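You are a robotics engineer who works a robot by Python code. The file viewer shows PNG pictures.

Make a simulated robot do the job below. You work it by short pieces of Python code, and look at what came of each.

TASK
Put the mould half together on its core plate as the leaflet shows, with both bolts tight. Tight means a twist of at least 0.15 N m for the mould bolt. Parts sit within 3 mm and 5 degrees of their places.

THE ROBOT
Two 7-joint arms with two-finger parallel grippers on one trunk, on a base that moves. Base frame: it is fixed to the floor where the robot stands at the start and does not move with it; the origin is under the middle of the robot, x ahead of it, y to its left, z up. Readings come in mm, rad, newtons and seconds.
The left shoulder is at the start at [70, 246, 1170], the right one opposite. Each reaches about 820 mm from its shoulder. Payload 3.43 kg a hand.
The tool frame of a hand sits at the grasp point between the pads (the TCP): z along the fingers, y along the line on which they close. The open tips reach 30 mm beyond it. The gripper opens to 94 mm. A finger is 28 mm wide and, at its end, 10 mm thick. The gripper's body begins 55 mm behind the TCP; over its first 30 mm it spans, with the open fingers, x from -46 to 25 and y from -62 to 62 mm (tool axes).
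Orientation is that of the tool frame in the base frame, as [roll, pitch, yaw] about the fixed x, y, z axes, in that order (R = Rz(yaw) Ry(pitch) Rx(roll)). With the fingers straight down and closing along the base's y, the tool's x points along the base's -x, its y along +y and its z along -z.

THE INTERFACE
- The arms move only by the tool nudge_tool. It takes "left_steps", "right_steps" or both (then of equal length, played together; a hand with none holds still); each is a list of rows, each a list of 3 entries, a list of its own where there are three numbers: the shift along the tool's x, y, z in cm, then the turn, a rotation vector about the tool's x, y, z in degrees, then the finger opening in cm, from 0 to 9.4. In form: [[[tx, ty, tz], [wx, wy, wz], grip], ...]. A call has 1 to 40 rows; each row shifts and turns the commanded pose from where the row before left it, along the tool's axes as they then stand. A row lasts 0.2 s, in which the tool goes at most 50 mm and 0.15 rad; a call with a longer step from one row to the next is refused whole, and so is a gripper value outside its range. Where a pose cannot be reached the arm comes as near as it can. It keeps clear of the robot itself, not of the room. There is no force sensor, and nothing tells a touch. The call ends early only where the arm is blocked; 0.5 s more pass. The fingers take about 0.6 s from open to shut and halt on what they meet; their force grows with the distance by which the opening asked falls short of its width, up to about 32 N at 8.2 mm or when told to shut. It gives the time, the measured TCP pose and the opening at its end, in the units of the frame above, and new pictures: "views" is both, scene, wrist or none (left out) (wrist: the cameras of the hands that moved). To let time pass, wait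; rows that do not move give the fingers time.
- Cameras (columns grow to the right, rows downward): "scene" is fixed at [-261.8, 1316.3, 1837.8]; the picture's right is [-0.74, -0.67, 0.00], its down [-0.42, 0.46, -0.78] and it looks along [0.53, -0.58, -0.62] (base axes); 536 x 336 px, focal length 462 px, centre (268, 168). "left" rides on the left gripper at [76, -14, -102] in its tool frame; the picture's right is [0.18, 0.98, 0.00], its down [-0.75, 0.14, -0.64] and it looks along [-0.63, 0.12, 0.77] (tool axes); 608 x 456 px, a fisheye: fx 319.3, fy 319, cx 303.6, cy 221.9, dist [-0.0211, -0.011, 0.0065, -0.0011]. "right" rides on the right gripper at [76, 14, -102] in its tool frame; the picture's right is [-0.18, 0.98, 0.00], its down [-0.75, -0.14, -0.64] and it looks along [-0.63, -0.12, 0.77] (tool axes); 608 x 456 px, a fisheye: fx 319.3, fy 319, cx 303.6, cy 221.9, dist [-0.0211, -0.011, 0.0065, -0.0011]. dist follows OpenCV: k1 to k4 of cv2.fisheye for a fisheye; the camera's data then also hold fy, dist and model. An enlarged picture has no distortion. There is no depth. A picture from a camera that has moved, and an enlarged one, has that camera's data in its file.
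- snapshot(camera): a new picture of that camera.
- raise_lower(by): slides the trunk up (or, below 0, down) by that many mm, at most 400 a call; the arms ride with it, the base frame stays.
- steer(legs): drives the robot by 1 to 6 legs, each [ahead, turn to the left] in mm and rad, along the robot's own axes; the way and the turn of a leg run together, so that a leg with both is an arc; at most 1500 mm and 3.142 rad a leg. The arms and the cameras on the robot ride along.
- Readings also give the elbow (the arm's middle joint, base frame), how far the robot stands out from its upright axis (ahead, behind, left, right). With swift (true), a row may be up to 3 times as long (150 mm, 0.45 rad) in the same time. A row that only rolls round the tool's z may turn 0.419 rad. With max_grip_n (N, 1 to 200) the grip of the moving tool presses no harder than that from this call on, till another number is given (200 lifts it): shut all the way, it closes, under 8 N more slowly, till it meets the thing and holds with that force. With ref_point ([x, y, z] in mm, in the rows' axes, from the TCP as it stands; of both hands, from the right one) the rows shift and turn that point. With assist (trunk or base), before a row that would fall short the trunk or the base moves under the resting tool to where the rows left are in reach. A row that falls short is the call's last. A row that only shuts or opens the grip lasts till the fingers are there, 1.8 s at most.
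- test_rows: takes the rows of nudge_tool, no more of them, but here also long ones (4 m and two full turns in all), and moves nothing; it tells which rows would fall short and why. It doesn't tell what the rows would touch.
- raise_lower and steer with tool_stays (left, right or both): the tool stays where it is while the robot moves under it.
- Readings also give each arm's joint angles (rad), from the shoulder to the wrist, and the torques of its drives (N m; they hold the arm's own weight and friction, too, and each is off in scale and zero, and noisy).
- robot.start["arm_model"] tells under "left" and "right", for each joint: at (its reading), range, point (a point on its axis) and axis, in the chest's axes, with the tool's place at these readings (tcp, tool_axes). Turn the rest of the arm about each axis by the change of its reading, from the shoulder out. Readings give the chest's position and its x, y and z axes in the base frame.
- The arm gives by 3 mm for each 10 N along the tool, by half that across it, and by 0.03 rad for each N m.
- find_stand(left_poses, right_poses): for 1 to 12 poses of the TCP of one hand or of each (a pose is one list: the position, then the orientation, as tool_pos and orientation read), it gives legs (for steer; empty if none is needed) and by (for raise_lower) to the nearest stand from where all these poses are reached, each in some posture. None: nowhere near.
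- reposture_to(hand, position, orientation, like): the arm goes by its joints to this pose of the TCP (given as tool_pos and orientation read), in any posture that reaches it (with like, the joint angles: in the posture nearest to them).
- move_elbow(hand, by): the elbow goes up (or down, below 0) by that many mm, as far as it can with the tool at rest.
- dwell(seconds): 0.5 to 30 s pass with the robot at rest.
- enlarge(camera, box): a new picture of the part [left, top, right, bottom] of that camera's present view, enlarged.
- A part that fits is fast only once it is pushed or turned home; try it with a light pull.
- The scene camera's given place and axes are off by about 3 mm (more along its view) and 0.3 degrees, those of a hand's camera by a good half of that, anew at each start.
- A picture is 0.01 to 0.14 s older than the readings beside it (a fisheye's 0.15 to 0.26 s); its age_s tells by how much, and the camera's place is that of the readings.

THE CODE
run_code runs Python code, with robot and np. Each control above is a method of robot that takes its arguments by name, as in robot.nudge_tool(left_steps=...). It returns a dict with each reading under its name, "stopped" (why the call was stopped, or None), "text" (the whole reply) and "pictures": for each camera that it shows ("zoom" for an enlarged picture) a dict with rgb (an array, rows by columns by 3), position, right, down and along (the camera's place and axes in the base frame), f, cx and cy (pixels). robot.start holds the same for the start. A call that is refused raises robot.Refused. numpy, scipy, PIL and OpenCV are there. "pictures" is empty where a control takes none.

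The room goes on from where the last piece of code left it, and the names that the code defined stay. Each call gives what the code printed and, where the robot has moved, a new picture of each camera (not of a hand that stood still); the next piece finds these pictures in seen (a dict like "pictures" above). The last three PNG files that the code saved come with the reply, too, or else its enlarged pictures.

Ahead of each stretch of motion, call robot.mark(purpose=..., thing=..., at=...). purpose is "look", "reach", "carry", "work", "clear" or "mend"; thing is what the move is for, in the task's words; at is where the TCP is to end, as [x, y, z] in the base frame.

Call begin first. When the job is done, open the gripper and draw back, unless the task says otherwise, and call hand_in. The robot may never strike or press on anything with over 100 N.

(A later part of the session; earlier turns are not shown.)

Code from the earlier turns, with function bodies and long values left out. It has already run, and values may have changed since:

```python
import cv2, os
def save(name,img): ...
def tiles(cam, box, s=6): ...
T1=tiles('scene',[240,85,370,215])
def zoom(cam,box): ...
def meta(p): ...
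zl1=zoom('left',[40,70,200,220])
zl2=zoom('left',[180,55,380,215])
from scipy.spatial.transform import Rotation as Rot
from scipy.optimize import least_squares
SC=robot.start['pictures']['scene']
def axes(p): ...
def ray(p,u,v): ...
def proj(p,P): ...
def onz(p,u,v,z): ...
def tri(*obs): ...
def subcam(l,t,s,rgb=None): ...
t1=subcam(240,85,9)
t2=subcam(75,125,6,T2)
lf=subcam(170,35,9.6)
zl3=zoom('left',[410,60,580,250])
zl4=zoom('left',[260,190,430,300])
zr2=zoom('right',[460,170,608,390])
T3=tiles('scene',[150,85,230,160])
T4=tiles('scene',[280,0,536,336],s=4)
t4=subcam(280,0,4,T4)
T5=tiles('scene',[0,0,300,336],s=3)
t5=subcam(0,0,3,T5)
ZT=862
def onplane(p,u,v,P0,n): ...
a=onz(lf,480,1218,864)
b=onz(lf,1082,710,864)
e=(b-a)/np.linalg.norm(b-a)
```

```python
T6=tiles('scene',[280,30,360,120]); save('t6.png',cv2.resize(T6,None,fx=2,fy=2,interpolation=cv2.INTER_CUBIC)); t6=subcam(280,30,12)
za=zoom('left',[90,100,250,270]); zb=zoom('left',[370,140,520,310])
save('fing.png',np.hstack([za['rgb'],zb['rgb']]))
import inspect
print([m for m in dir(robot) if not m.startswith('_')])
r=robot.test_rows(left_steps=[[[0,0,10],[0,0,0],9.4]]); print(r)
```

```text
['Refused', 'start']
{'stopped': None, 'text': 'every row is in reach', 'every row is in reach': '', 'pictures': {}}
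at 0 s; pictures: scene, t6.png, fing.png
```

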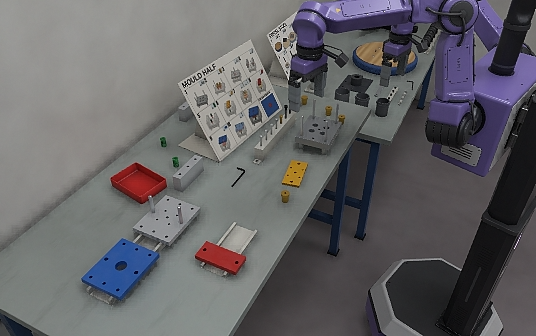

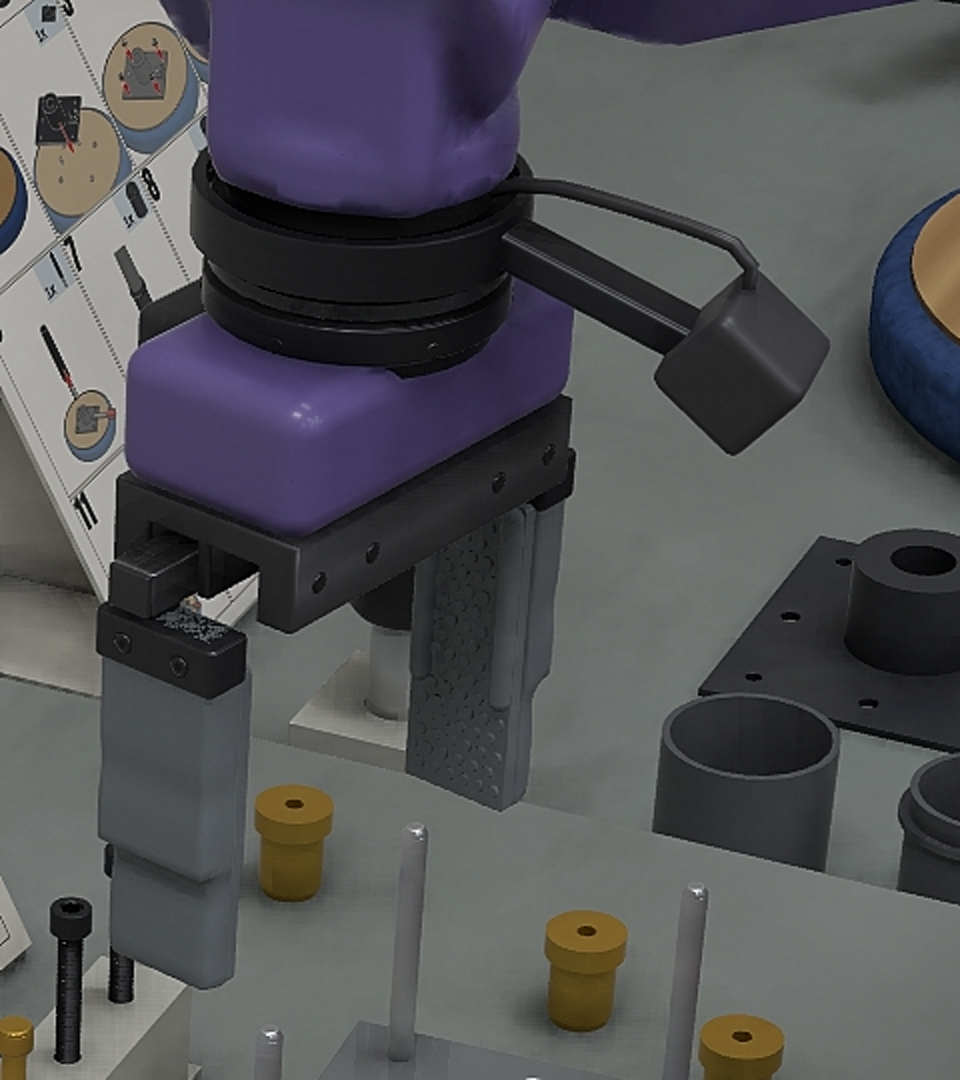

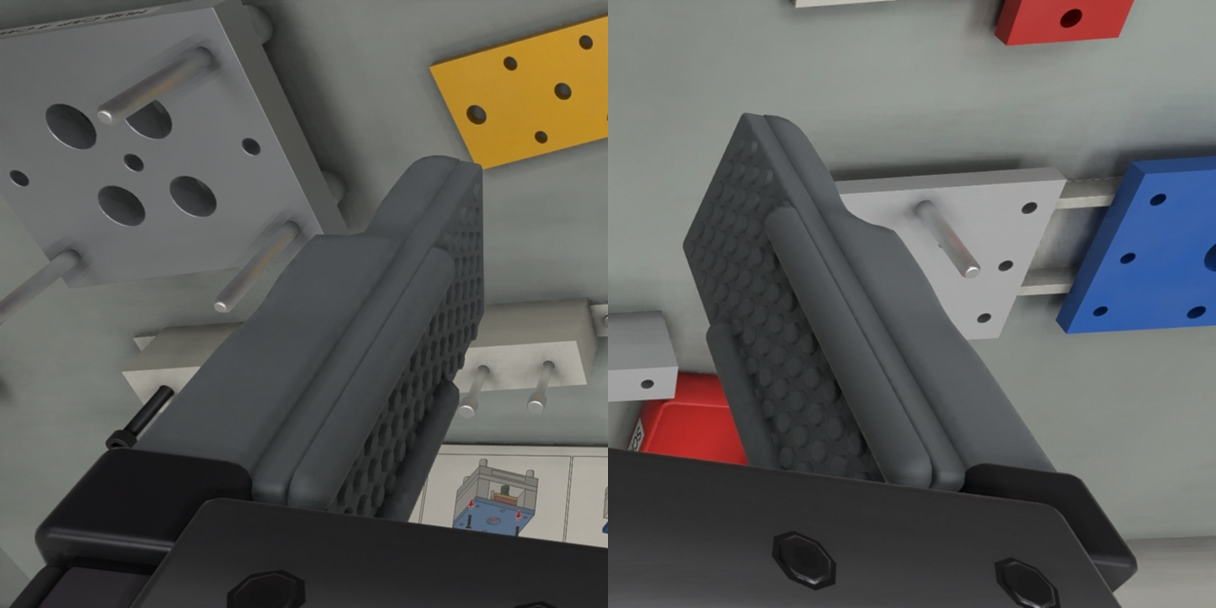

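```python
AM=robot.start['arm_model']
def fk(hand,q,full=False):
    m=AM[hand]; R=np.eye(3); t=np.zeros(3); pts=[]
    for i in range(7):
        a=np.array(m['axis'][i]);a=a/np.linalg.norm(a);p=np.array(m['point'][i])
        pts.append(R@p+t)
        Ri=Rot.from_rotvec(a*(q[i]-m['at'][i])).as_matrix()
        t=t+R@(p-Ri@p); R=R@Ri
    P=R@np.array(m['tcp'])+t; Rt=R@np.array(m['tool_axes']).T
    return (P,Rt,pts) if full else (P,Rt)
for h in('left','right'):
    pts=np.array(AM[h]['point']); print(h,np.linalg.norm(pts[3]-pts[1]),np.linalg.norm(pts[5]-pts[3]),np.linalg.norm(pts[5]-AM[h]['tcp']))
    best=0
    for e in np.linspace(0.035,2.513,8):
        q=np.array(AM[h]['at']);q[3]=e;p=fk(h,q,True)[2];print(round(e,2),np.linalg.norm(p[5]-p[1]).round(),end='; ')
    print()
def Rof(o): return Rot.from_euler('xyz',o).as_matrix()
S0=robot.start
Rl=Rof(S0['left_orientation']);Pl=np.array(S0['left_tool_pos'])
print('cam in tool',Rl.T@(za['position']-Pl),(axes(za)@Rl))
for nm,z,pts in(('a',za,[(481,164),(483,311)]),('b',zb,[(745-608,113),(683-608,246)])):
    for uv in pts:
        o,d=ray(z,*uv);o=Rl.T@(o-Pl);d=Rl.T@d
        print(nm,o+d*(30-o[2])/d[2])
for uv in [(405,770),(500,808),(110,955),(205,988),(235,975)]:
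    P=onz(t6,*uv,1243.1-30);print(Rl.T@(P-Pl))
```

```text
left 291.054805835602 335.71608540551046 190.00013157890183
0.04 625.0; 0.39 624.0; 0.74 603.0; 1.1 564.0; 1.45 507.0; 1.8 435.0; 2.16 349.0; 2.51 253.0; 
right 291.01513706334936 335.83271133110304 190.00021052619917
0.04 625.0; 0.39 624.0; 0.74 603.0; 1.1 564.0; 1.45 507.0; 1.8 435.0; 2.16 349.0; 2.51 253.0; 
cam in tool [  76.41  -13.59 -102.26] [[ 0.18  0.98 -0.  ]
 [-0.75  0.14 -0.64]
 [-0.63  0.12  0.76]]
a [ 14.22 -45.72  30.  ]
a [-12.93 -45.78  30.  ]
b [13.74 50.66 30.  ]
b [-13.89  50.55  30.  ]
[-13.63 -47.11  29.94]
[ 12.88 -47.79  30.  ]
[-11.12  59.98  30.01]
[12.75 56.67 30.06]
[14.14 48.2  30.06]
at 0 s; pictures: none, as the robot has not moved
```

```python
from scipy.ndimage import map_coordinates, gaussian_filter, gaussian_filter1d
def samp(img,uv):
    return np.stack([map_coordinates(img[...,c],[uv[...,1]-0.5,uv[...,0]-0.5],order=1,mode='nearest') for c in range(3)],-1)
def smooth(p):
    if 'sm' not in p: p['sm']=gaussian_filter(p['rgb'].astype(np.float32),(0.7,0.7,0))
    return p['sm']
def meta(p): return {a:b for a,b in p.items() if a not in('rgb','sm')}
def fit_circle(p,C,r,search=2.0,arc=None,Rp=np.eye(3),fixr=False,N=72,pol=0,iters=3,tol=None):
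    """circle in the plane spanned by Rp[:,0],Rp[:,1]; arc=(a0,a1) degrees"""
    img=smooth(p); C=np.array(C,float); rng=np.random.default_rng(0)
    a=np.radians(np.linspace(0,360,N,endpoint=False) if arc is None else np.linspace(*arc,N))
    D=np.cos(a)[:,None]*Rp[:,0]+np.sin(a)[:,None]*Rp[:,1]
    px=np.linalg.norm(C-p['position'])/p['f']
    if tol is None: tol=max(0.7*px,0.06)
    for it in range(iters):
        s=np.arange(-min(search,r*0.9),search+1e-6,px/3)
        uv=proj(p,C+D[:,None,:]*(r+s)[None,:,None]); v=samp(img,uv)
        g=gaussian_filter1d(v,1.5,axis=1,order=1)
        g=np.linalg.norm(g,axis=2) if pol==0 else np.maximum(pol*g.sum(2),0)
        k=np.clip(g[:,1:-1].argmax(1)+1,1,len(s)-2); i=np.arange(N)
        y0,y1,y2=g[i,k-1],g[i,k],g[i,k+1]
        off=np.clip(0.5*(y0-y2)/np.minimum(y0-2*y1+y2,-1e-9),-1,1)
        rr=r+s[k]+off*px/3
        X=np.stack([np.cos(a)*rr,np.sin(a)*rr],1)
        H_,W_=img.shape[:2]; e=uv[i,k]; ok=(y1>0.25)&(e[:,0]>1)&(e[:,0]<W_-1)&(e[:,1]>1)&(e[:,1]<H_-1)
        Xo=X[ok]
        if len(Xo)<6: return None
        best=None
        for _ in range(150):
            j=rng.choice(len(Xo),3,replace=False); A=np.c_[2*Xo[j],np.ones(3)]
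            if abs(np.linalg.det(A))<1e-6: continue
            w=np.linalg.solve(A,(Xo[j]**2).sum(1)); R_=np.sqrt(max(w[2]+w[0]**2+w[1]**2,0))
            if abs(R_-r)>(0.4 if fixr else max(search*0.7,0.4)) or np.hypot(w[0],w[1])>search*1.3: continue
            d=np.abs(np.linalg.norm(Xo-w[:2],axis=1)-R_); sc=np.minimum(d/tol/1.5,1).sum()
            if best is None or sc<best[0]: best=(sc,w[:2],R_,d<tol*2)
        if best is None: return None
        Xi=Xo[best[3]]
        f=lambda w:np.linalg.norm(Xi-w[:2],axis=1)-(r if fixr else w[2])
        w=least_squares(f,np.r_[best[1],best[2]],loss='soft_l1',f_scale=tol/2).x
        pts=C+Xi[:,:1]*Rp[:,0]+Xi[:,1:]*Rp[:,1]
        rms=f(w).std()
        C=C+w[0]*Rp[:,0]+w[1]*Rp[:,1]; r=r if fixr else w[2]; search=max(search*0.5,3*px)
    p.setdefault('ov',[]).append(proj(p,pts))
    return dict(C=C,r=r,n=len(Xi)/N,rms=rms,uv=proj(p,C))
def meta(p): return {a:b for a,b in p.items() if a not in('rgb','sm','ov')}
def show(p,name=None,k=1,pts=None):
    im=cv2.resize(p['rgb'],None,fx=k,fy=k,interpolation=cv2.INTER_CUBIC) if k!=1 else p['rgb'].copy()
    for o in p.get('ov',[]):
        for u,v in o: cv2.circle(im,(int(u*k),int(v*k)),0 if k<2 else 1,(255,0,255),-1)
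    if pts is not None:
        for u,v in proj(p,np.array(pts)): cv2.drawMarker(im,(int(u*k),int(v*k)),(0,255,0),cv2.MARKER_CROSS,9,1)
    if name: save(name,im)
    return im
def szoom(P):
    u,v=proj(SC,np.array(P,float)); w,h=536/6,336/6
    l=np.clip(u-w/2,0,536-w); t=np.clip(v-h/2,0,336-h)
    return zoom('scene',[l,t,l+w,t+h])
t1['rgb']=cv2.resize(T1,None,fx=1.5,fy=1.5,interpolation=cv2.INTER_CUBIC)
def meas(src,items,z):
    out={}
    P0=np.mean([onz(src,u,v,z) for _,u,v,_ in items],0); p=szoom(P0)
    for n,u,v,r in items:
        f=fit_circle(p,onz(src,u,v,z),r,search=2.5); out[n]=f
        print(n,None if f is None else (f['C'],round(2*f['r'],2),round(f['n'],2),round(f['rms'],2)))
    return out,p
core0,pc0=meas(t1,[('cc',711,397,4.5),('b1',659,479,4),('b2',761,319,4),('h1',645,411,11),('h2',678,360,11),('h3',777,383,11),('h4',745,434,11)],917.5)
yel0,py0=meas(t1,[('c',497,787,4.5),('p1',529,708,5.5),('p2',463,869,5.5),('e1',459,743,3.5),('e2',562,763,3.5),('e3',430,811,3.5),('e4',535,831,3.5)],870.5)
gr0,pg0=meas(t2,[('c',553,553,4.5),('a1',549,669,4.5),('a2',472,638,4.5),('a3',397,608,4.5),('b1',702,501,4.5),('b2',629,474,4.5),('b3',557,448,4.5),('e1',543,515,3.5),('e2',613,541,3.5),('e3',493,566,3.5),('e4',564,594,3.5)],895.3)
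bl0,pb0=meas(t2,[('c',276,844,17),('a1',256,989,4.5),('a2',174,950,4.5),('a3',94,912,4.5),('b1',448,779,4.5),('b2',369,745,4.5),('b3',293,712,4.5),('p1',367,885,5.5),('p2',187,803,5.5)],895.3)
rd0,pr0=meas(t2,[('p1',969,824,5.5),('p2',777,747,5.5)],887.3)
sp0,ps0=meas(t2,[('1',722,204,4.5),('2',676,248,4.5),('3',628,294,4.5)],917.5)
save('m.png',np.vstack([np.hstack([show(pc0),show(py0)]),np.hstack([show(pg0),show(pb0)]),np.hstack([show(pr0),show(ps0)])]))
d=lambda o,a,b:np.linalg.norm(o[a]['C']-o[b]['C']).round(2)
print(d(core0,'b1','b2'),d(core0,'h1','h2'),d(core0,'h2','h3'),d(yel0,'p1','p2'),d(yel0,'e1','e2'),d(yel0,'e1','e3'),d(gr0,'a1','a3'),d(gr0,'a1','b1'),d(bl0,'a1','a3'),d(bl0,'a1','b1'),d(bl0,'p1','p2'),d(rd0,'p1','p2'),d(sp0,'1','3'))
```

```text
cc (array([536.98, 165.39, 917.5 ]), np.float64(8.91), 1.0, np.float64(0.18))
b1 (array([517.17, 224.86, 917.5 ]), np.float64(8.31), 1.0, np.float64(0.14))
b2 (array([556.92, 105.78, 917.5 ]), np.float64(8.28), 1.0, np.float64(0.26))
h1 (array([550.48, 190.99, 917.5 ]), np.float64(22.13), 1.0, np.float64(0.17))
h2 (array([563.14, 153.14, 917.5 ]), np.float64(22.17), 1.0, np.float64(0.2))
h3 (array([523.54, 139.74, 917.5 ]), np.float64(22.27), 0.81, np.float64(0.17))
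h4 (array([510.9 , 177.62, 917.5 ]), np.float64(22.18), 0.76, np.float64(0.25))
c (array([478.02, 367.83, 870.5 ]), np.float64(8.78), 1.0, np.float64(0.12))
p1 (array([499.43, 322.7 , 870.5 ]), np.float64(10.45), 1.0, np.float64(0.11))
p2 (array([456.76, 412.92, 870.5 ]), np.float64(10.45), 1.0, np.float64(0.11))
e1 (array([504.99, 357.44, 870.5 ]), np.float64(6.81), 1.0, np.float64(0.1))
e2 (array([468.96, 340.36, 870.5 ]), np.float64(6.76), 1.0, np.float64(0.09))
e3 (array([487.1 , 395.33, 870.5 ]), np.float64(6.76), 1.0, np.float64(0.11))
e4 (array([451.04, 378.24, 870.5 ]), np.float64(6.86), 1.0, np.float64(0.08))
c (array([600.88, 801.92, 895.3 ]), np.float64(8.99), 1.0, np.float64(0.08))
a1 (array([541.78, 850.61, 895.3 ]), np.float64(8.63), 1.0, np.float64(0.08))
a2 (array([584.01, 862.42, 895.3 ]), np.float64(8.63), 1.0, np.float64(0.08))
a3 (array([626.22, 874.25, 895.3 ]), np.float64(8.61), 1.0, np.float64(0.06))
b1 (array([575.59, 729.51, 895.3 ]), np.float64(8.56), 1.0, np.float64(0.08))
b2 (array([617.77, 741.37, 895.3 ]), np.float64(8.62), 1.0, np.float64(0.07))
b3 (array([660.03, 753.19, 895.3 ]), np.float64(8.57), 1.0, np.float64(0.07))
e1 (array([626.42, 788.31, 895.3 ]), np.float64(6.95), 1.0, np.float64(0.08))
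e2 (array([586.14, 777.07, 895.3 ]), np.float64(6.94), 1.0, np.float64(0.1))
e3 (array([615.69, 826.81, 895.3 ]), np.float64(7.01), 1.0, np.float64(0.08))
e4 (array([575.36, 815.48, 895.3 ]), np.float64(6.99), 1.0, np.float64(0.09))
c (array([547.22, 994.13, 895.3 ]), np.float64(31.67), 1.0, np.float64(0.07))
a1 (array([ 488.15, 1042.82,  895.3 ]), np.float64(8.63), 1.0, np.float64(0.05))
a2 (array([ 530.37, 1054.64,  895.3 ]), np.float64(8.62), 1.0, np.float64(0.05))
a3 (array([ 572.56, 1066.48,  895.3 ]), np.float64(8.61), 1.0, np.float64(0.05))
b1 (array([521.93, 921.76, 895.3 ]), np.float64(8.63), 1.0, np.float64(0.07))
b2 (array([564.13, 933.59, 895.3 ]), np.float64(8.62), 1.0, np.float64(0.07))
b3 (array([606.32, 945.4 , 895.3 ]), np.float64(8.62), 1.0, np.float64(0.06))
p1 (array([499.29, 980.66, 895.3 ]), np.float64(10.99), 1.0, np.float64(0.06))
p2 (array([ 595.22, 1007.54,  895.3 ]), np.float64(11.02), 1.0, np.float64(0.06))
p1 (array([337.95, 780.01, 887.3 ]), np.float64(10.48), 1.0, np.float64(0.07))
p2 (array([433.92, 806.92, 887.3 ]), np.float64(10.42), 1.0, np.float64(0.08))
1 (array([730.07, 581.42, 917.5 ]), np.float64(8.56), 1.0, np.float64(0.12))
2 (array([718.29, 623.69, 917.5 ]), np.float64(8.54), 1.0, np.float64(0.09))
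3 (array([706.48, 665.96, 917.5 ]), np.float64(8.51), 1.0, np.float64(0.08))
125.54 39.91 41.81 99.79 39.88 41.9 87.68 125.73 87.67 125.69 99.62 99.67 87.77
at 0 s; pictures: m.png
```

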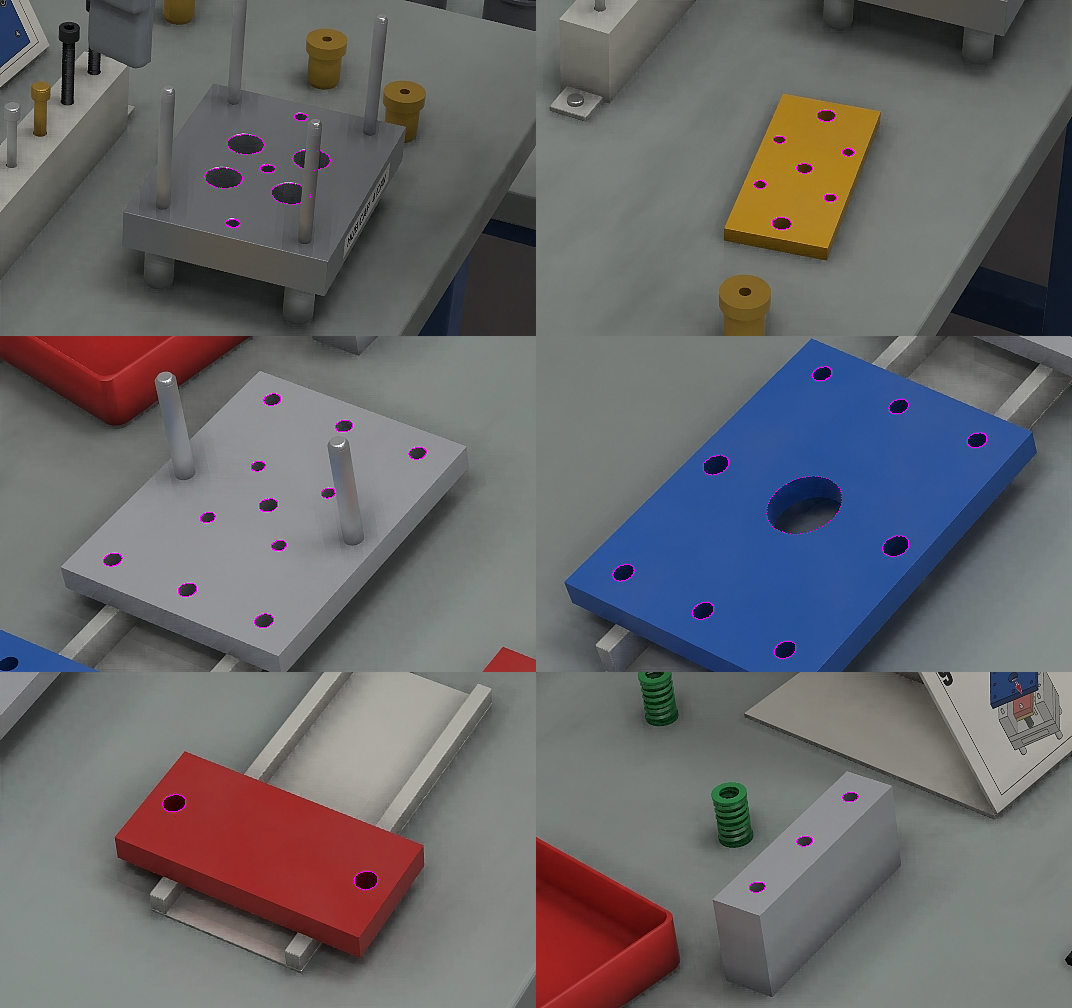

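```python
ST=dict(S0)
def tcp(h,st=None):
    st=st or ST
    return np.array(st[h+'_tool_pos'],float),Rof(st[h+'_orientation'])
CAMN={h:dict(meta(S0['pictures'][h])) for h in('left','right')}
CT={}
for h in CAMN:
    P,R=tcp(h); CT[h]=(R.T@(CAMN[h]['position']-P),axes(CAMN[h])@R); print(h,CT[h][0]); print(np.round(CT[h][1],4).tolist())
def camnow(h):
    P,R=tcp(h); c=dict(CAMN[h]); c['position']=P+R@CT[h][0]; A=CT[h][1]@R.T
    c['right'],c['down'],c['along']=A; return c
def wzoom(h,P,size):
    c=camnow(h); P=np.array(P,float); u,v=proj(c,P); s=max(size/np.linalg.norm(P-c['position'])*319,40)
    w=s; hh=min(s,456); w=min(w,608)
    l=np.clip(u-w/2,0,608-w); t=np.clip(v-hh/2,0,456-hh)
    z=zoom(h,[l,t,l+w,t+hh]); z['hand']=h; z['tcp']=tcp(h); return z
FZ={}
for h in('left','right'):
    P,R=tcp(h)
    for s in(-1,1):
        FZ[h,s]=wzoom(h,P+R@[0,s*48,28],42)
def tp(h,pts):
    P,R=tcp(h); return [P+R@np.array(p,float) for p in pts]
save('m.png',np.vstack([np.hstack([show(FZ[h,s],pts=tp(h,[[14,s*47,30],[-14,s*47,30],[14,s*57,30]])) for s in(-1,1)]) for h in('left','right')]))
```

```text
left [  76.41  -13.59 -102.26]
[[0.184, 0.9829, -0.0003], [-0.7517, 0.1405, -0.6444], [-0.6333, 0.1187, 0.7647]]
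right [  77.51   13.69 -101.15]
[[-0.1833, 0.9831, -0.0018], [-0.7533, -0.1417, -0.6422], [-0.6316, -0.1164, 0.7665]]
at 0 s; pictures: m.png
```

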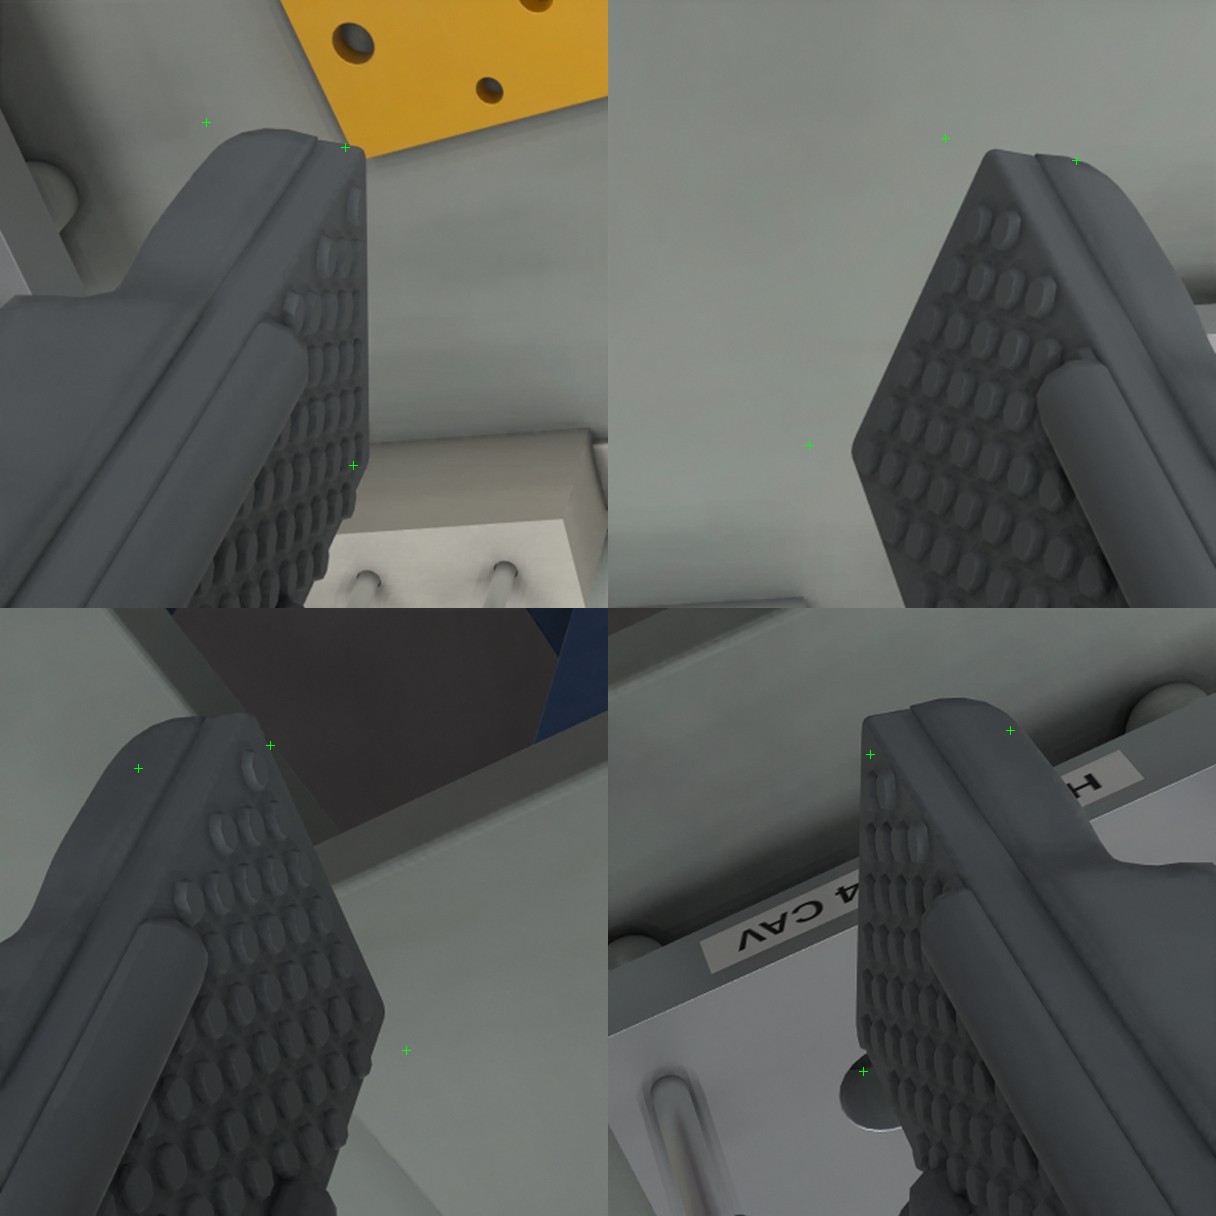

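```python
from scipy.spatial.transform import Slerp
def Rt(psi,tilt=0,side=0):
    return Rot.from_euler('z',psi,degrees=True).as_matrix()@Rot.from_euler('y',-tilt,degrees=True).as_matrix()@Rot.from_euler('x',side,degrees=True).as_matrix()@np.diag([-1.,1,-1])
CMD={h:[np.array(AM[h]['tcp'])+[0,0,1170.],Rt(0),94.] for h in('left','right')}
def plan(start,wps,win=0.4,wmax=0.65):
    """wps: (P,R,grip,speed); None keeps. returns poses per row"""
    P,R,g=start; T=[0];Ps=[np.array(P,float)];Rs=[R];gs=[g]
    for w in wps:
        p,r,gg,v=w[:4]
        p=Ps[-1] if p is None else np.array(p,float); r=Rs[-1] if r is None else r; gg=gs[-1] if gg is None else gg
        rv=Rot.from_matrix(Rs[-1].T@r).as_rotvec()
        dt=max(np.linalg.norm(p-Ps[-1])/v,np.linalg.norm(rv)/wmax,0.05,w[4] if len(w)>4 else 0)
        T.append(T[-1]+dt);Ps.append(p);Rs.append(r);gs.append(gg)
    T=np.array(T);Ps=np.array(Ps);sl=Slerp(T,Rot.from_matrix(np.array(Rs)))
    n=int(np.ceil((T[-1]+win)/0.2-1e-6)); k=(T[-1]+win)/(n*0.2); out=[]
    for i in range(1,n+1):
        ts=np.clip(i*0.2*k-np.linspace(0,win,15),0,T[-1])
        if i==n: out.append((Ps[-1],Rs[-1],gs[-1])); break
        out.append((np.array([np.interp(ts,T,Ps[:,j]).mean() for j in range(3)]),sl(ts).mean().as_matrix(),float(np.interp(ts,T,gs).mean())))
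    return out
def torows(start,poses):
    P,R,_=start; rows=[]
    for p,r,g in poses:
        rows.append([(R.T@(p-P)/10).tolist(),np.degrees(Rot.from_matrix(R.T@r).as_rotvec()).tolist(),float(np.clip(g/10,0,9.4))]); P,R=p,r
    return rows
LOG=[]
def upd(r):
    for k,v in r.items():
        if k not in('pictures','text'): ST[k]=v
    LOG.append({k:v for k,v in r.items() if k not in('pictures',)})
def report(h):
    P,R=tcp(h); print(h,'tcp',P,'cmd',CMD[h][0],'d',P-CMD[h][0],'drot',np.degrees(Rot.from_matrix(R@CMD[h][1].T).as_rotvec()),'w',ST[h+'_width'],'\n  q',ST[h+'_joint angles'],'elbow',ST[h+'_elbow'],'tq',ST[h+'_joint torques'],'chest',ST['chest position'],'t',ST['clock'])
def run(poses,test=False,**kw):
    n=max(len(v) for v in poses.values())
    poses={h:v+[v[-1]]*(n-len(v)) for h,v in poses.items()}
    rows={h:torows(CMD[h],v) for h,v in poses.items()}
    if test:
        if n>40:
            idx=np.unique(np.linspace(0,n-1,40).round().astype(int)); rows={h:torows(CMD[h],[v[i] for i in idx]) for h,v in poses.items()}
        r=robot.test_rows(**{h+'_steps':v for h,v in rows.items()}); print(n,'rows:',r['text']); return r
    for i in range(0,n,40):
        r=robot.nudge_tool(**{h+'_steps':v[i:i+40] for h,v in rows.items()},**kw); upd(r)
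        for h in poses: CMD[h]=list(poses[h][min(i+39,n-1)])
        if r['stopped']: print('STOPPED',r['text']); break
    for h in poses: report(h)
    return r
def go(test=False,win=0.4,kw={},**hw):
    return run({h:plan(CMD[h],w,win) for h,w in hw.items()},test=test,**kw)
def grip(h,g,**kw):
    return run({h:[(CMD[h][0],CMD[h][1],g)]},**kw)
PSI=18.46
insL=np.array([419.,490,894.7])
w=[(insL+[0,0,110],Rt(PSI),50,220),(insL+[0,0,62],None,44,120)]
r=go(left=w,test=True)
if 'every row' in r['text']:
    robot.mark(purpose='reach',thing='core insert',at=(insL+[0,0,23]).tolist())
    r=go(left=w); print(r['text'])
```

```text
10 rows: every row is in reach
left tcp [419.3 491.2 955.7] cmd [419.  490.  956.7] d [ 0.3  1.2 -1. ] drot [0.09 0.03 0.25] w 44.1 
  q [2.409, 0.058, -0.698, 1.841, 0.843, -0.894, -0.49] elbow [279.6, 281.3, 1370.0] tq [13.29, -3.83, -2.59, -3.38, 0.01, 0.12, -0.14] chest [-0.1, 0.1, 1170.3] t 2.5
clock: 2.5
left_tool_pos: [419.3, 491.2, 955.7]
left_orientation: [3.14, 0.0, -2.815]
left_width: 44.1
left_joint angles: [2.409, 0.058, -0.698, 1.841, 0.843, -0.894, -0.49]
left_joint torques: [13.29, -3.83, -2.59, -3.38, 0.01, 0.12, -0.14]
left_elbow: [279.6, 281.3, 1370.0]
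right_tool_pos: [358.7, 27.7, 1152.4]
right_orientation: [-3.141, -0.002, 3.141]
right_width: 93.8
right_joint angles: [2.149, 0.304, 1.534, 1.815, 1.524, 1.915, -2.257]
right_joint torques: [13.46, 1.76, 7.44, -4.35, -0.04, -0.04, -0.05]
right_elbow: [311.0, -303.1, 1325.6]
left joints allow a turn about the tool's z of: [3.665, -3.665]
trunk travel left (down, up): [-750.0, 90.0]
robot x, y, heading: [-1.4, 2.2, -0.003]
stands out: [479.0, 272.0, 551.0, 357.0]
chest position: [-0.1, 0.1, 1170.3]
chest axes: [[1.0, 0.0, -0.0002], [0.0, 1.0, -0.0002], [0.0002, 0.0002, 1.0]]
at 2 s; pictures: scene, left
```

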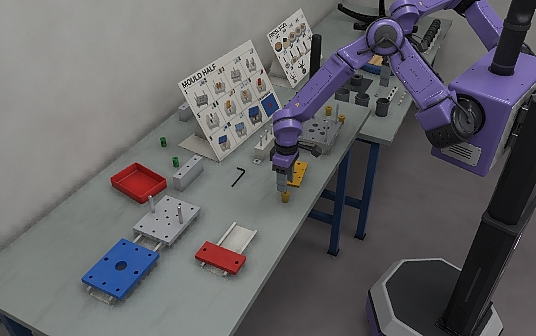

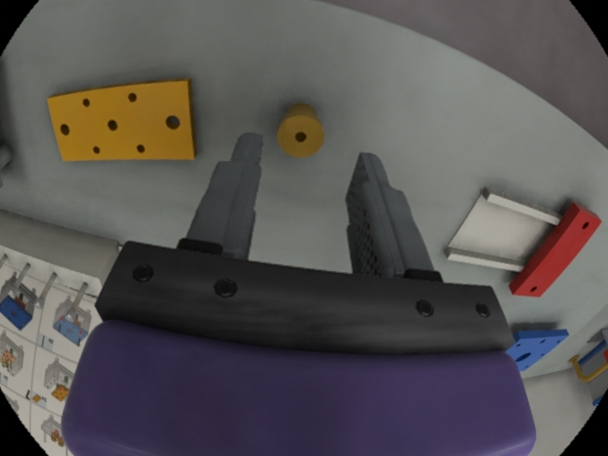

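```python
def nominal(h):
    s=1 if h=='left' else -1; az=np.arctan2(14.2,76.); t=np.radians(40)
    al=np.array([-np.sin(t)*np.cos(az),s*np.sin(t)*np.sin(az),np.cos(t)]); rg=np.array([s*np.sin(az),np.cos(az),0]); dn=np.cross(al,rg)
    return np.array([76,-s*14.2,-102.]),np.array([rg,dn,al])
CT={h:nominal(h) for h in('left','right')}
print(CT['left'])
P,R=tcp('left')
for s in(-1,1): FZ['left2',s]=wzoom('left',P+R@[0,s*24,28],42)
zi=wzoom('left',insL-[0,0,8],55)
print(meta(zi)); print(R.T@(zi['position']-P), CMD['left'][1].T@(zi['position']-CMD['left'][0]))
zs=szoom(insL+[0,0,15])
print(fit_circle(zi,insL,13.5,search=4),fit_circle(zi,insL,3,search=2.5))
print(fit_circle(zs,insL,13.5,search=4))
save('m.png',np.vstack([np.hstack([show(FZ['left2',s]) for s in(-1,1)]),np.hstack([show(zi),cv2.resize(show(zs)[:,100:436],(608,608))])]))
```

```text
(array([  76. ,  -14.2, -102. ]), array([[ 0.18,  0.98,  0.  ],
       [-0.75,  0.14, -0.64],
       [-0.63,  0.12,  0.77]]))
{'position': array([ 350.3,  451.9, 1057.7]), 'right': array([-0.49,  0.87,  0.  ]), 'down': array([0.67, 0.37, 0.64]), 'along': array([ 0.56,  0.32, -0.77]), 'f': 1861.7, 'cx': 315.0, 'cy': 852.3, 'age_s': 0.186, 'hand': 'left', 'tcp': (array([419.3, 491.2, 955.7]), array([[-0.95, -0.32, -0.  ],
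       [-0.32,  0.95,  0.  ],
       [ 0.  ,  0.  , -1.  ]]))}
[  77.96  -14.92 -102.02] [  77.23  -14.39 -101.  ]
{'C': array([416.77, 487.72, 894.7 ]), 'r': np.float64(13.112466031581164), 'n': 0.9583333333333334, 'rms': np.float64(0.029246533170136008), 'uv': array([298.82, 345.49])} {'C': array([416.77, 487.73, 894.7 ]), 'r': np.float64(3.189458826609695), 'n': 1.0, 'rms': np.float64(0.008268890994772455), 'uv': array([298.86, 345.5 ])}
{'C': array([417.66, 490.01, 894.7 ]), 'r': np.float64(13.413238970185871), 'n': 0.7083333333333334, 'rms': np.float64(0.22360888922090885), 'uv': array([269.28, 191.5 ])}
at 2 s; pictures: m.png
```

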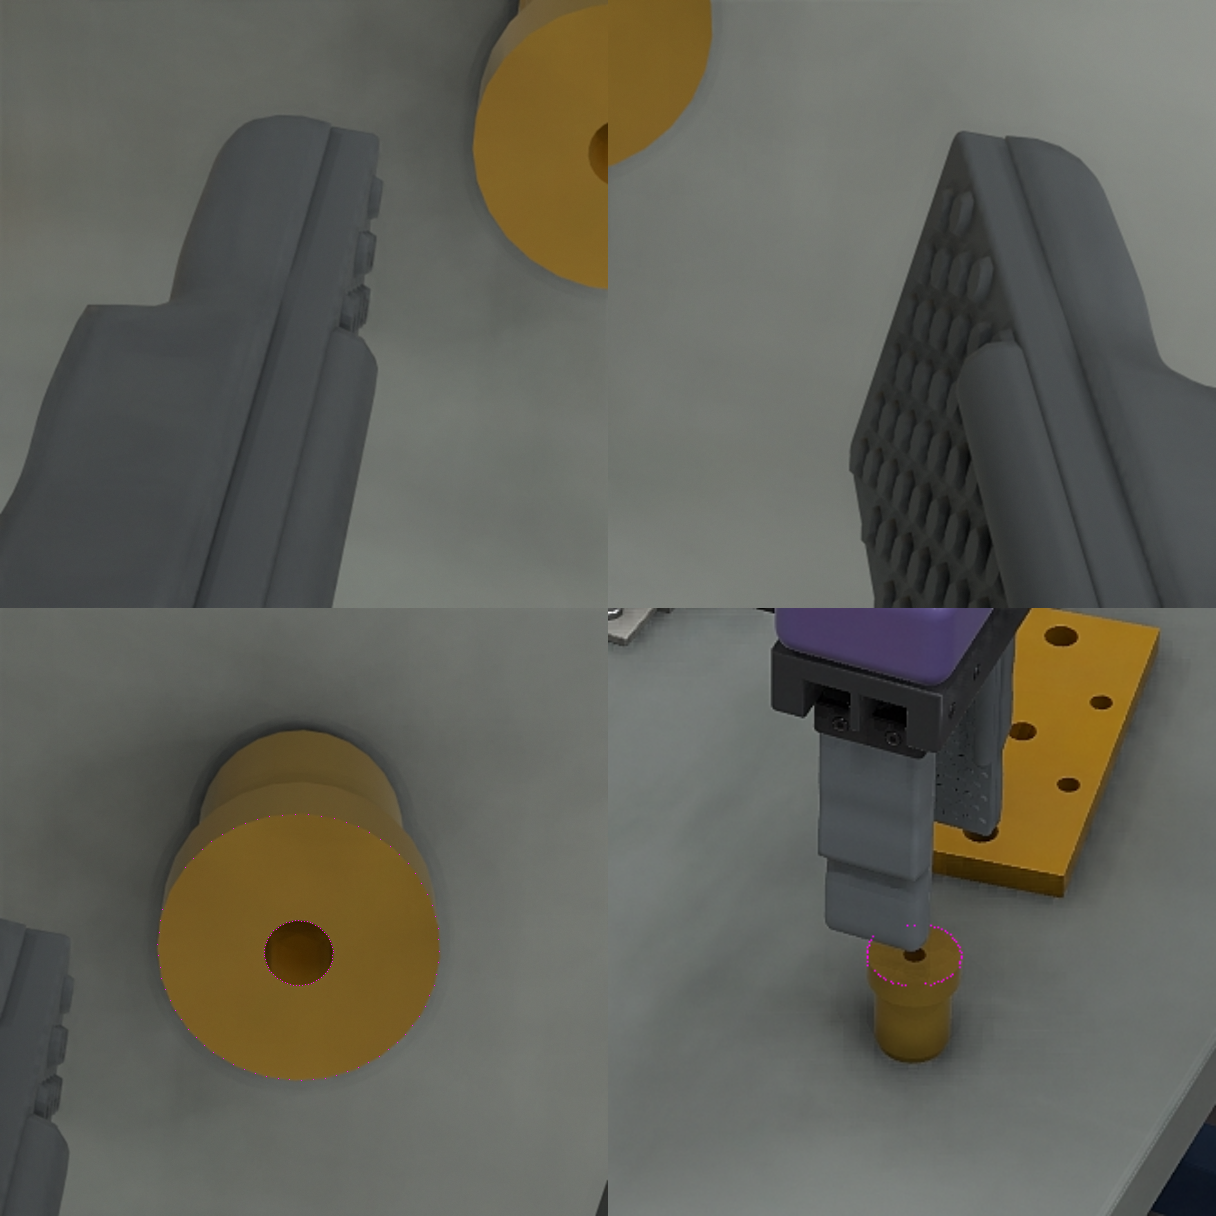

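```python
def Rz(a): return Rot.from_euler('z',a,degrees=True).as_matrix()
# part models: local x = short axis of the mould (post line), y = long axis; z=0 at top face
g4=[(21,20),(21,-20),(-21,-20),(-21,20)]; p4=[(44,63),(44,-63),(-44,-63),(-44,63)]
def mk(l): return {n:(np.array(p,float),r) for n,p,r in l}
MOD=dict(
 core=mk([('c',(0,0,0),4.45),('bl',(0,63,0),4.15),('br',(0,-63,0),4.15)]+[('h%d'%i,(*g4[i],0),11.1) for i in range(4)]),
 yellow=mk([('c',(0,0,0),4.4),('pf',(50,0,0),5.25),('pn',(-50,0,0),5.25)]+[('h%d'%i,(*g4[i],0),3.4) for i in range(4)]),
 grey=mk([('c',(0,0,0),4.5),('bl',(0,63,0),4.3),('br',(0,-63,0),4.3)]+[('h%d'%i,(*g4[i],0),3.5) for i in range(4)]+[('g%d'%i,(*p4[i],0),4.3) for i in range(4)]),
 blue=mk([('c',(0,0,0),15.9),('bl',(0,63,0),4.3),('br',(0,-63,0),4.3),('pf',(50,0,0),5.5),('pn',(-50,0,0),5.5)]+[('g%d'%i,(*p4[i],0),4.3) for i in range(4)]),
 red=mk([('pf',(50,0,0),5.25),('pn',(-50,0,0),5.25)]),
 spacer=mk([('c',(0,0,0),4.3),('f',(44,0,0),4.3),('n',(-44,0,0),4.3)]),
 insert=mk([('c',(0,0,0),3.2)]), point=mk([('c',(0,0,0),3.)]))
OBJ={}
def addobj(n,m,P,yaw=0): OBJ[n]=dict(m=m,x=np.r_[P,yaw].astype(float),x0=np.r_[P,yaw].astype(float))
def opt(n,f,x=None):
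    o=OBJ[n]; x=o['x'] if x is None else x
    return x[:3]+Rz(x[3])@(MOD[o['m']][f][0] if isinstance(f,str) else np.array(f,float))
addobj('core','core',[537,165.4,917.5],18.46); addobj('yellow','yellow',[478,367.8,870.5],-64.7)
addobj('grey','grey',[600.9,801.9,895.3],15.64); addobj('blue','blue',[547.2,994.1,895.3],15.64)
addobj('red','red',[385.9,793.5,887.3],15.64); addobj('spA','spacer',[718.3,623.7,917.5],-74.4)
addobj('insL','insert',[417.6,490,894.7])
for n,uv in dict(insA=(917,282),insB=(800,203),insC=(581,107)).items(): addobj(n,'insert',onz(t1,*uv,894.7))
VIEW={'scene':dict(hand='scene',P=SC['position'].copy(),R=np.eye(3),d=np.zeros(6))}
MNT={'left':np.array([0,-2.,0,0,0,0]),'right':np.array([-2.,1,0,0,0,0]),'scene':np.zeros(6)}
CT['scene']=(np.zeros(3),axes(SC))
OBS=[];FOBS=[];FP=np.array([13.6,1.0])
def campose(v,mnt=None,d=None):
    h=v['hand']; mnt=MNT[h] if mnt is None else mnt; d=v['d'] if d is None else d
    R=Rot.from_rotvec(d[3:]*1e-3).as_matrix()@v['R']; P=v['P']+d[:3]
    return P+R@(CT[h][0]+mnt[:3]), CT[h][1]@Rot.from_rotvec(mnt[3:]*1e-3).as_matrix().T@R.T
def vtcp(vid):
    v=VIEW[vid]; return v['P']+v['d'][:3],Rot.from_rotvec(v['d'][3:]*1e-3).as_matrix()@v['R']
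def addview(vid,h,given,st,cmd):
    Rc=axes(given).T@CT[h][1]; Pc=given['position']-Rc@CT[h][0]; P,R=tcp(h,st)
    VIEW[vid]=dict(hand=h,P=(Pc+P+cmd[0])/3,R=Rot.from_matrix([Rc,R]).mean().as_matrix(),d=np.zeros(6),raw=dict(cam=(Pc,Rc),read=(P,R),cmd=(cmd[0].copy(),cmd[1].copy()),q=st[h+'_joint angles'],w=st[h+'_width']))
def cor(p,vid=None):
    vid=vid or p['vid']; p['vid']=vid
    p['position'],A=campose(VIEW[vid]); p['right'],p['down'],p['along']=A; return p
def cray(p,uv):
    d=np.array([(uv[0]-p['cx'])/p['f'],(uv[1]-p['cy'])/p['f'],1]); return d/np.linalg.norm(d)
def observe(p,name,feats=None,search=2.5,quiet=False,minn=0.6):
    cor(p); o=OBJ[name]; H_,W_=p['rgb'].shape[:2]; res={}
    for f in feats or MOD[o['m']]:
        C=opt(name,f); r=MOD[o['m']][f][1]; u,v=proj(p,C)
        if not(0<u<W_ and 0<v<H_): continue
        q=fit_circle(p,C,r,search=search)
        if q is None or q['n']<minn or abs(q['r']/r-1)>0.12: 
            if not quiet: print('  miss',name,f,q and (round(q['n'],2),round(q['r'],2)))
            continue
        OBS.append(dict(v=p['vid'],o=name,f=f,d=cray(p,q['uv']),s=max(0.3/p['f'],0.00012)/q['n']**2,ra=q['r']/np.linalg.norm(q['C']-p['position']))); res[f]=q
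    if not quiet: print(p['vid'],name,{f:(q['C']-opt(name,f))[:2].round(1).tolist() for f,q in res.items()})
    return res
def ba(views=None,objs=None,mounts=True,verbose=True):
    views=[v for v in VIEW if v!='scene'] if views is None else views; objs=list(OBJ) if objs is None else objs
    ms=list(MNT) if mounts else []
    obs=[o for o in OBS if mounts or o['v'] in views or o['o'] in objs]
    x0=np.concatenate([MNT[h] for h in ms]+[VIEW[v]['d'] for v in views]+[OBJ[o]['x'] for o in objs]+([FP] if mounts else []))
    vs=sorted({o['v'] for o in obs}); os_=sorted({o['o'] for o in obs})
    vi=np.array([vs.index(o['v']) for o in obs]); oi=np.array([os_.index(o['o']) for o in obs])
    Lp=np.array([MOD[OBJ[o['o']]['m']][o['f']][0] for o in obs]); Dd=np.array([o['d'] for o in obs]); Sg=np.array([o['s'] for o in obs])
    E1=np.cross(Dd,[0,1,0]);E1/=np.linalg.norm(E1,axis=1)[:,None];E2=np.cross(Dd,E1)
    def unpack(x):
        i=0;M=dict(MNT);V={v:VIEW[v]['d'] for v in VIEW};O={o:OBJ[o]['x'] for o in OBJ}
        for h in ms: M[h]=x[i:i+6];i+=6
        for v in views: V[v]=x[i:i+6];i+=6
        for o in objs: O[o]=x[i:i+4];i+=4
        return M,V,O,(x[i:] if mounts else FP)
    def res(x,only=False):
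        M,V,O,fp=unpack(x); cp=[campose(VIEW[v],M[VIEW[v]['hand']],V[v]) for v in vs]
        Cp=np.array([c[0] for c in cp])[vi];A=np.array([c[1] for c in cp])[vi]
        X=np.array([O[o] for o in os_])[oi];a=np.radians(X[:,3])
        W=X[:,:3]+np.stack([np.cos(a)*Lp[:,0]-np.sin(a)*Lp[:,1],np.sin(a)*Lp[:,0]+np.cos(a)*Lp[:,1],Lp[:,2]],1)
        c=np.einsum('nij,nj->ni',A,W-Cp);dist=np.linalg.norm(c,axis=1);c/=dist[:,None]
        e=np.stack([(c*E1).sum(1),(c*E2).sum(1)],1)
        if only: return e*dist[:,None],e/Sg[:,None]
        e=e/Sg[:,None]; e=e/(1+(e/3)**2)**0.25
        r=[e.ravel()]
        for h in ms: r.append(M[h]/(np.array([3,3,4,5,5,5]) if h=='scene' else np.array([2,2,2,3,3,3])))
        for v in views: r.append(V[v]/VIEW[v].get('sig',np.array([.5,.5,.5,1.5,1.5,1.5])))
        for o in objs: r.append((O[o]-OBJ[o]['x0'])/OBJ[o].get('sig',np.array([30,30,15,10])))
        if mounts:
            for h,sx,sy,w,d in FOBS:
                c=(CT[h][1]@Rot.from_rotvec(M[h][3:]*1e-3).as_matrix().T)@(np.array([sx*fp[0],sy*(w/2+fp[1]),30])-CT[h][0]-M[h][:3])
                r.append(np.cross(c/np.linalg.norm(c),d)/0.0012)
        return np.concatenate(r)
    s=least_squares(res,x0,method='lm',diff_step=None); M,V,O,fp=unpack(s.x)
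    for h in ms: MNT[h]=M[h].copy()
    for v in views: VIEW[v]['d']=V[v].copy()
    for o in objs: OBJ[o]['x']=O[o].copy()
    FP[:]=fp
    e,en=res(s.x,True)
    if verbose:
        print('cost',round(2*s.cost,1),'n',len(s.fun),'rms mm',np.sqrt((e**2).mean()).round(3),'bad',[(o['v'],o['o'],o['f'],a.round(2).tolist()) for o,a,b in zip(obs,e,en) if np.abs(b).max()>5])
        for h in ms: print(' mount',h,MNT[h])
        for v in views[-4:]: print(' view',v,VIEW[v]['d'],'true-cmd',vtcp(v)[0]-VIEW[v]['raw']['cmd'][0],np.degrees(Rot.from_matrix(vtcp(v)[1]@VIEW[v]['raw']['cmd'][1].T).as_rotvec()))
        for o in objs[-12:]: print(' obj',o,OBJ[o]['x'])
c0={h:[np.array(AM[h]['tcp'])+[0,0,1170.],Rt(0)] for h in('left','right')}
addview('L0','left',S0['pictures']['left'],S0,c0['left']); addview('R0','right',S0['pictures']['right'],S0,c0['right'])
addview('L1','left',zi,ST,CMD['left'])
for h,k,w,l in [('left',('left',-1),94,[(1,366,149),(-1,370,466)]),('left',('left',1),94,[(1,384,148),(-1,242,453)]),('right',('right',-1),94,[(1,253,104),(-1,386,406)]),('right',('right',1),94,[(1,255,108),(-1,249,424)]),('left',('left2',-1),44,[(1,379,134)]),('left',('left2',1),44,[(1,352,130),(-1,241,464)])]:
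    for sx,u,v in l: FOBS.append((h,sx,k[1],w,cray(FZ[k],(u,v))))
for p,n in[(pc0,'core'),(py0,'yellow'),(pg0,'grey'),(pb0,'blue'),(pr0,'red'),(ps0,'spA'),(zs,'insL'),(pc0,'insA'),(pc0,'insB')]:
    p['vid']='scene'; observe(p,n,quiet=True)
for p,n in[(zl2,'yellow'),(zl2,'insL'),(zl1,'core'),(zl3,'red'),(zl3,'blue'),(zl4,'spA'),(zl1,'insA'),(zl1,'insB'),(zl1,'insC')]:
    p['vid']='L0'; observe(p,n,search=4)
zi['vid']='L1'; observe(zi,'insL',search=4)
ba()
```

```text
L0 yellow {'c': [1.7, -1.7], 'pf': [1.4, -1.6], 'pn': [2.0, -1.7], 'h0': [1.6, -1.8], 'h1': [1.6, -1.5], 'h2': [1.9, -1.6], 'h3': [1.9, -1.8]}
L0 insL {'c': [2.4, -1.7]}
L0 core {'c': [0.5, -2.4], 'bl': [1.0, -2.8], 'br': [0.1, -2.0], 'h0': [0.6, -2.7], 'h1': [0.3, -2.4], 'h2': [0.5, -2.1], 'h3': [1.0, -2.1]}
L0 red {'pf': [4.2, -1.0], 'pn': [4.1, -0.6]}
  miss blue bl (0.47, np.float64(3.9))
  miss blue br (0.89, np.float64(1.06))
  miss blue pf (0.9, np.float64(1.19))
  miss blue g0 (0.71, np.float64(7.53))
  miss blue g1 (0.89, np.float64(1.2))
  miss blue g2 (0.9, np.float64(1.01))
  miss blue g3 (0.47, np.float64(5.77))
L0 blue {'c': [6.3, -0.1], 'pn': [6.1, -0.1]}
  miss spA n (0.94, np.float64(0.91))
L0 spA {'c': [4.2, -2.8], 'f': [3.9, -2.9]}
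L0 insA {'c': [-0.9, -0.5]}
L0 insB {'c': [-1.1, -1.2]}
L0 insC {'c': [-1.2, -1.8]}
L1 insL {'c': [0.8, -3.7]}
cost 20.7 n 243 rms mm 0.037 bad []
 mount left [-0.46 -1.39  0.09  3.04  1.84 -2.44]
 mount right [-0.11  0.42 -1.93 -1.43 -0.85  1.54]
 mount scene [ 0.76  0.49 -0.34  0.32 -1.26 -2.09]
 view L0 [-0.25 -0.33 -0.14 -0.52  0.46  0.41] true-cmd [ 0.08 -0.49  0.07] [0.02 0.08 0.07]
 view R0 [0. 0. 0. 0. 0. 0.] true-cmd [ 0.48  0.17 -0.37] [ 0.02  0.13 -0.02]
 view L1 [ 0.23  0.32  0.16  0.18 -0.13  0.01] true-cmd [-0.06  0.67 -0.47] [0.15 0.01 0.15]
 obj core [539.35 160.41 914.54  18.34]
 obj yellow [479.65 365.01 868.67 -64.82]
 obj grey [603.85 799.65 893.61  15.48]
 obj blue [550.69 992.35 893.35  15.47]
 obj red [388.25 791.74 885.49  15.48]
 obj spA [721.06 620.78 915.98 -74.54]
 obj insL [419.42 487.41 892.68   0.  ]
 obj insA [547.35   2.74 892.6    0.  ]
 obj insB [623.58 -17.43 892.08   0.  ]
 obj insC [745.21 -15.68 895.04   0.  ]
at 2 s; pictures: none, as the robot has not moved
```

```python
CURV={'left':'L1','right':'R0'}
def camnow(h):
    c=dict(CAMN[h]); c['position'],A=campose(VIEW[CURV[h]]); c['right'],c['down'],c['along']=A; return c
def wz(h,P,size):
    z=wzoom(h,P,size); z['vid']=CURV[h]; return cor(z)
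NV=[2]
def newview(h):
    s=robot.snapshot(camera=h)['pictures'][h]; vid=h[0].upper()+str(NV[0]); NV[0]+=1
    addview(vid,h,s,ST,CMD[h]); CURV[h]=vid; return vid
def sz(P):
    c=cor(dict(meta(SC)),'scene'); u,v=proj(c,np.array(P,float)); w,h=536/6,336/6
    l=np.clip(u-w/2,0,536-w); t=np.clip(v-h/2,0,336-h)
    return cor(zoom('scene',[l,t,l+w,t+h]),'scene')
a=wz('left',opt('yellow','c'),130); observe(a,'yellow')
b=wz('left',opt('red',(0,0,0)),130); observe(b,'red')
c=wz('right',opt('yellow','c'),130); observe(c,'yellow',search=3)
d=wz('right',(opt('insA','c')+opt('insB','c'))/2,130); observe(d,'insA',search=3);observe(d,'insB',search=3)
e=wz('right',opt('insL','c'),100); observe(e,'insL',search=3)
f=sz(opt('insC','c')); observe(f,'insC')
g=wz('right',opt('spA','c'),170); observe(g,'spA',search=3)
ba()
cor(zi);C=opt('insL','c')
print(fit_circle(zi,C,13.2))
for dz in(7,8,9): print(dz,fit_circle(zi,C-[0,0,dz],13.25,search=1.0,arc=(150,250),fixr=True))
for dz in(30,31,32,33): print(dz,fit_circle(zi,C-[0,0,dz],10.8,search=1.5,arc=(130,270)))
save('m.png',np.vstack([np.hstack([show(a),show(b)]),np.hstack([show(c),show(g)])]))
```

```text
L1 yellow {'c': [-0.7, 1.5], 'pf': [-0.9, 1.9], 'pn': [-0.3, 1.0], 'h0': [-0.9, 1.5], 'h1': [-0.6, 1.8], 'h2': [-0.4, 1.4], 'h3': [-0.7, 1.1]}
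L1 red {'pf': [0.5, -2.0], 'pn': [1.1, -2.3]}
R0 yellow {'c': [0.1, -1.7], 'pf': [-0.1, -1.6], 'pn': [0.3, -1.9], 'h0': [-0.1, -1.8], 'h1': [0.0, -1.5], 'h2': [0.2, -1.7], 'h3': [0.1, -2.0]}
R0 insA {'c': [-1.2, -0.5]}
R0 insB {'c': [-1.1, -0.3]}
R0 insL {'c': [0.6, -2.4]}
  miss insC c (0.11, np.float64(2.74))
scene insC {}
  miss spA c (0.6, np.float64(3.44))
  miss spA n (0.25, np.float64(7.52))
R0 spA {'f': [-1.0, -4.7]}
cost 33.1 n 283 rms mm 0.042 bad []
 mount left [-0.52 -1.31 -0.11  3.39  2.82 -1.94]
 mount right [-0.01  0.06 -1.96 -3.01 -1.28 -0.07]
 mount scene [ 1.84  1.91 -0.65  0.36 -1.07 -3.22]
 view L0 [ 0.12 -0.17 -0.88  0.18 -0.03 -0.13] true-cmd [ 0.44 -0.33 -0.67] [0.06 0.06 0.04]
 view R0 [-0.   -0.05 -0.14  0.25 -0.12  0.8 ] true-cmd [ 0.48  0.12 -0.51] [0.04 0.12 0.02]
 view L1 [-0.17  0.17  1.06 -0.69  0.4   0.23] true-cmd [-0.46  0.51  0.43] [0.1  0.04 0.17]
 obj core [539.28 160.46 913.63  18.28]
 obj yellow [479.79 365.21 867.75 -64.89]
 obj grey [604.2  800.1  893.06  15.41]
 obj blue [551.49 992.78 892.56  15.41]
 obj red [388.85 792.23 884.6   15.44]
 obj spA [721.69 620.77 914.96 -74.61]
 obj insL [419.71 487.6  891.68   0.  ]
 obj insA [546.88   3.02 891.86   0.  ]
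 obj insB [622.86 -16.72 891.82   0.  ]
 obj insC [744.3  -15.16 894.68   0.  ]
{'C': array([419.71, 487.58, 891.68]), 'r': np.float64(13.434528279829763), 'n': 0.9861111111111112, 'rms': np.float64(0.027248289555529017), 'uv': array([298.78, 345.43])}
7 {'C': array([419.22, 487.35, 884.68]), 'r': 13.25, 'n': 0.9861111111111112, 'rms': np.float64(0.030694229855934792), 'uv': array([299.74, 309.48])}
8 {'C': array([419.52, 487.53, 883.68]), 'r': 13.25, 'n': 0.9861111111111112, 'rms': np.float64(0.03733948539647296), 'uv': array([299.91, 308.68])}
9 {'C': array([419.83, 487.71, 882.68]), 'r': 13.25, 'n': 0.9722222222222222, 'rms': np.float64(0.042800939060007794), 'uv': array([300.05, 307.89])}
30 {'C': array([419.75, 487.59, 861.68]), 'r': np.float64(10.931251464190614), 'n': 1.0, 'rms': np.float64(0.020232139529681968), 'uv': array([300.79, 225.86])}
31 {'C': array([420.09, 487.77, 860.68]), 'r': np.float64(10.98662375642854), 'n': 1.0, 'rms': np.float64(0.02034855489529003), 'uv': array([300.79, 225.86])}
32 {'C': array([420.44, 487.95, 859.68]), 'r': np.float64(11.041964600061123), 'n': 1.0, 'rms': np.float64(0.020460543873274107), 'uv': array([300.79, 225.86])}
33 {'C': array([420.78, 488.14, 858.68]), 'r': np.float64(11.097269081468431), 'n': 1.0, 'rms': np.float64(0.020576054773746143), 'uv': array([300.79, 225.86])}
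at 2 s; pictures: m.png
```

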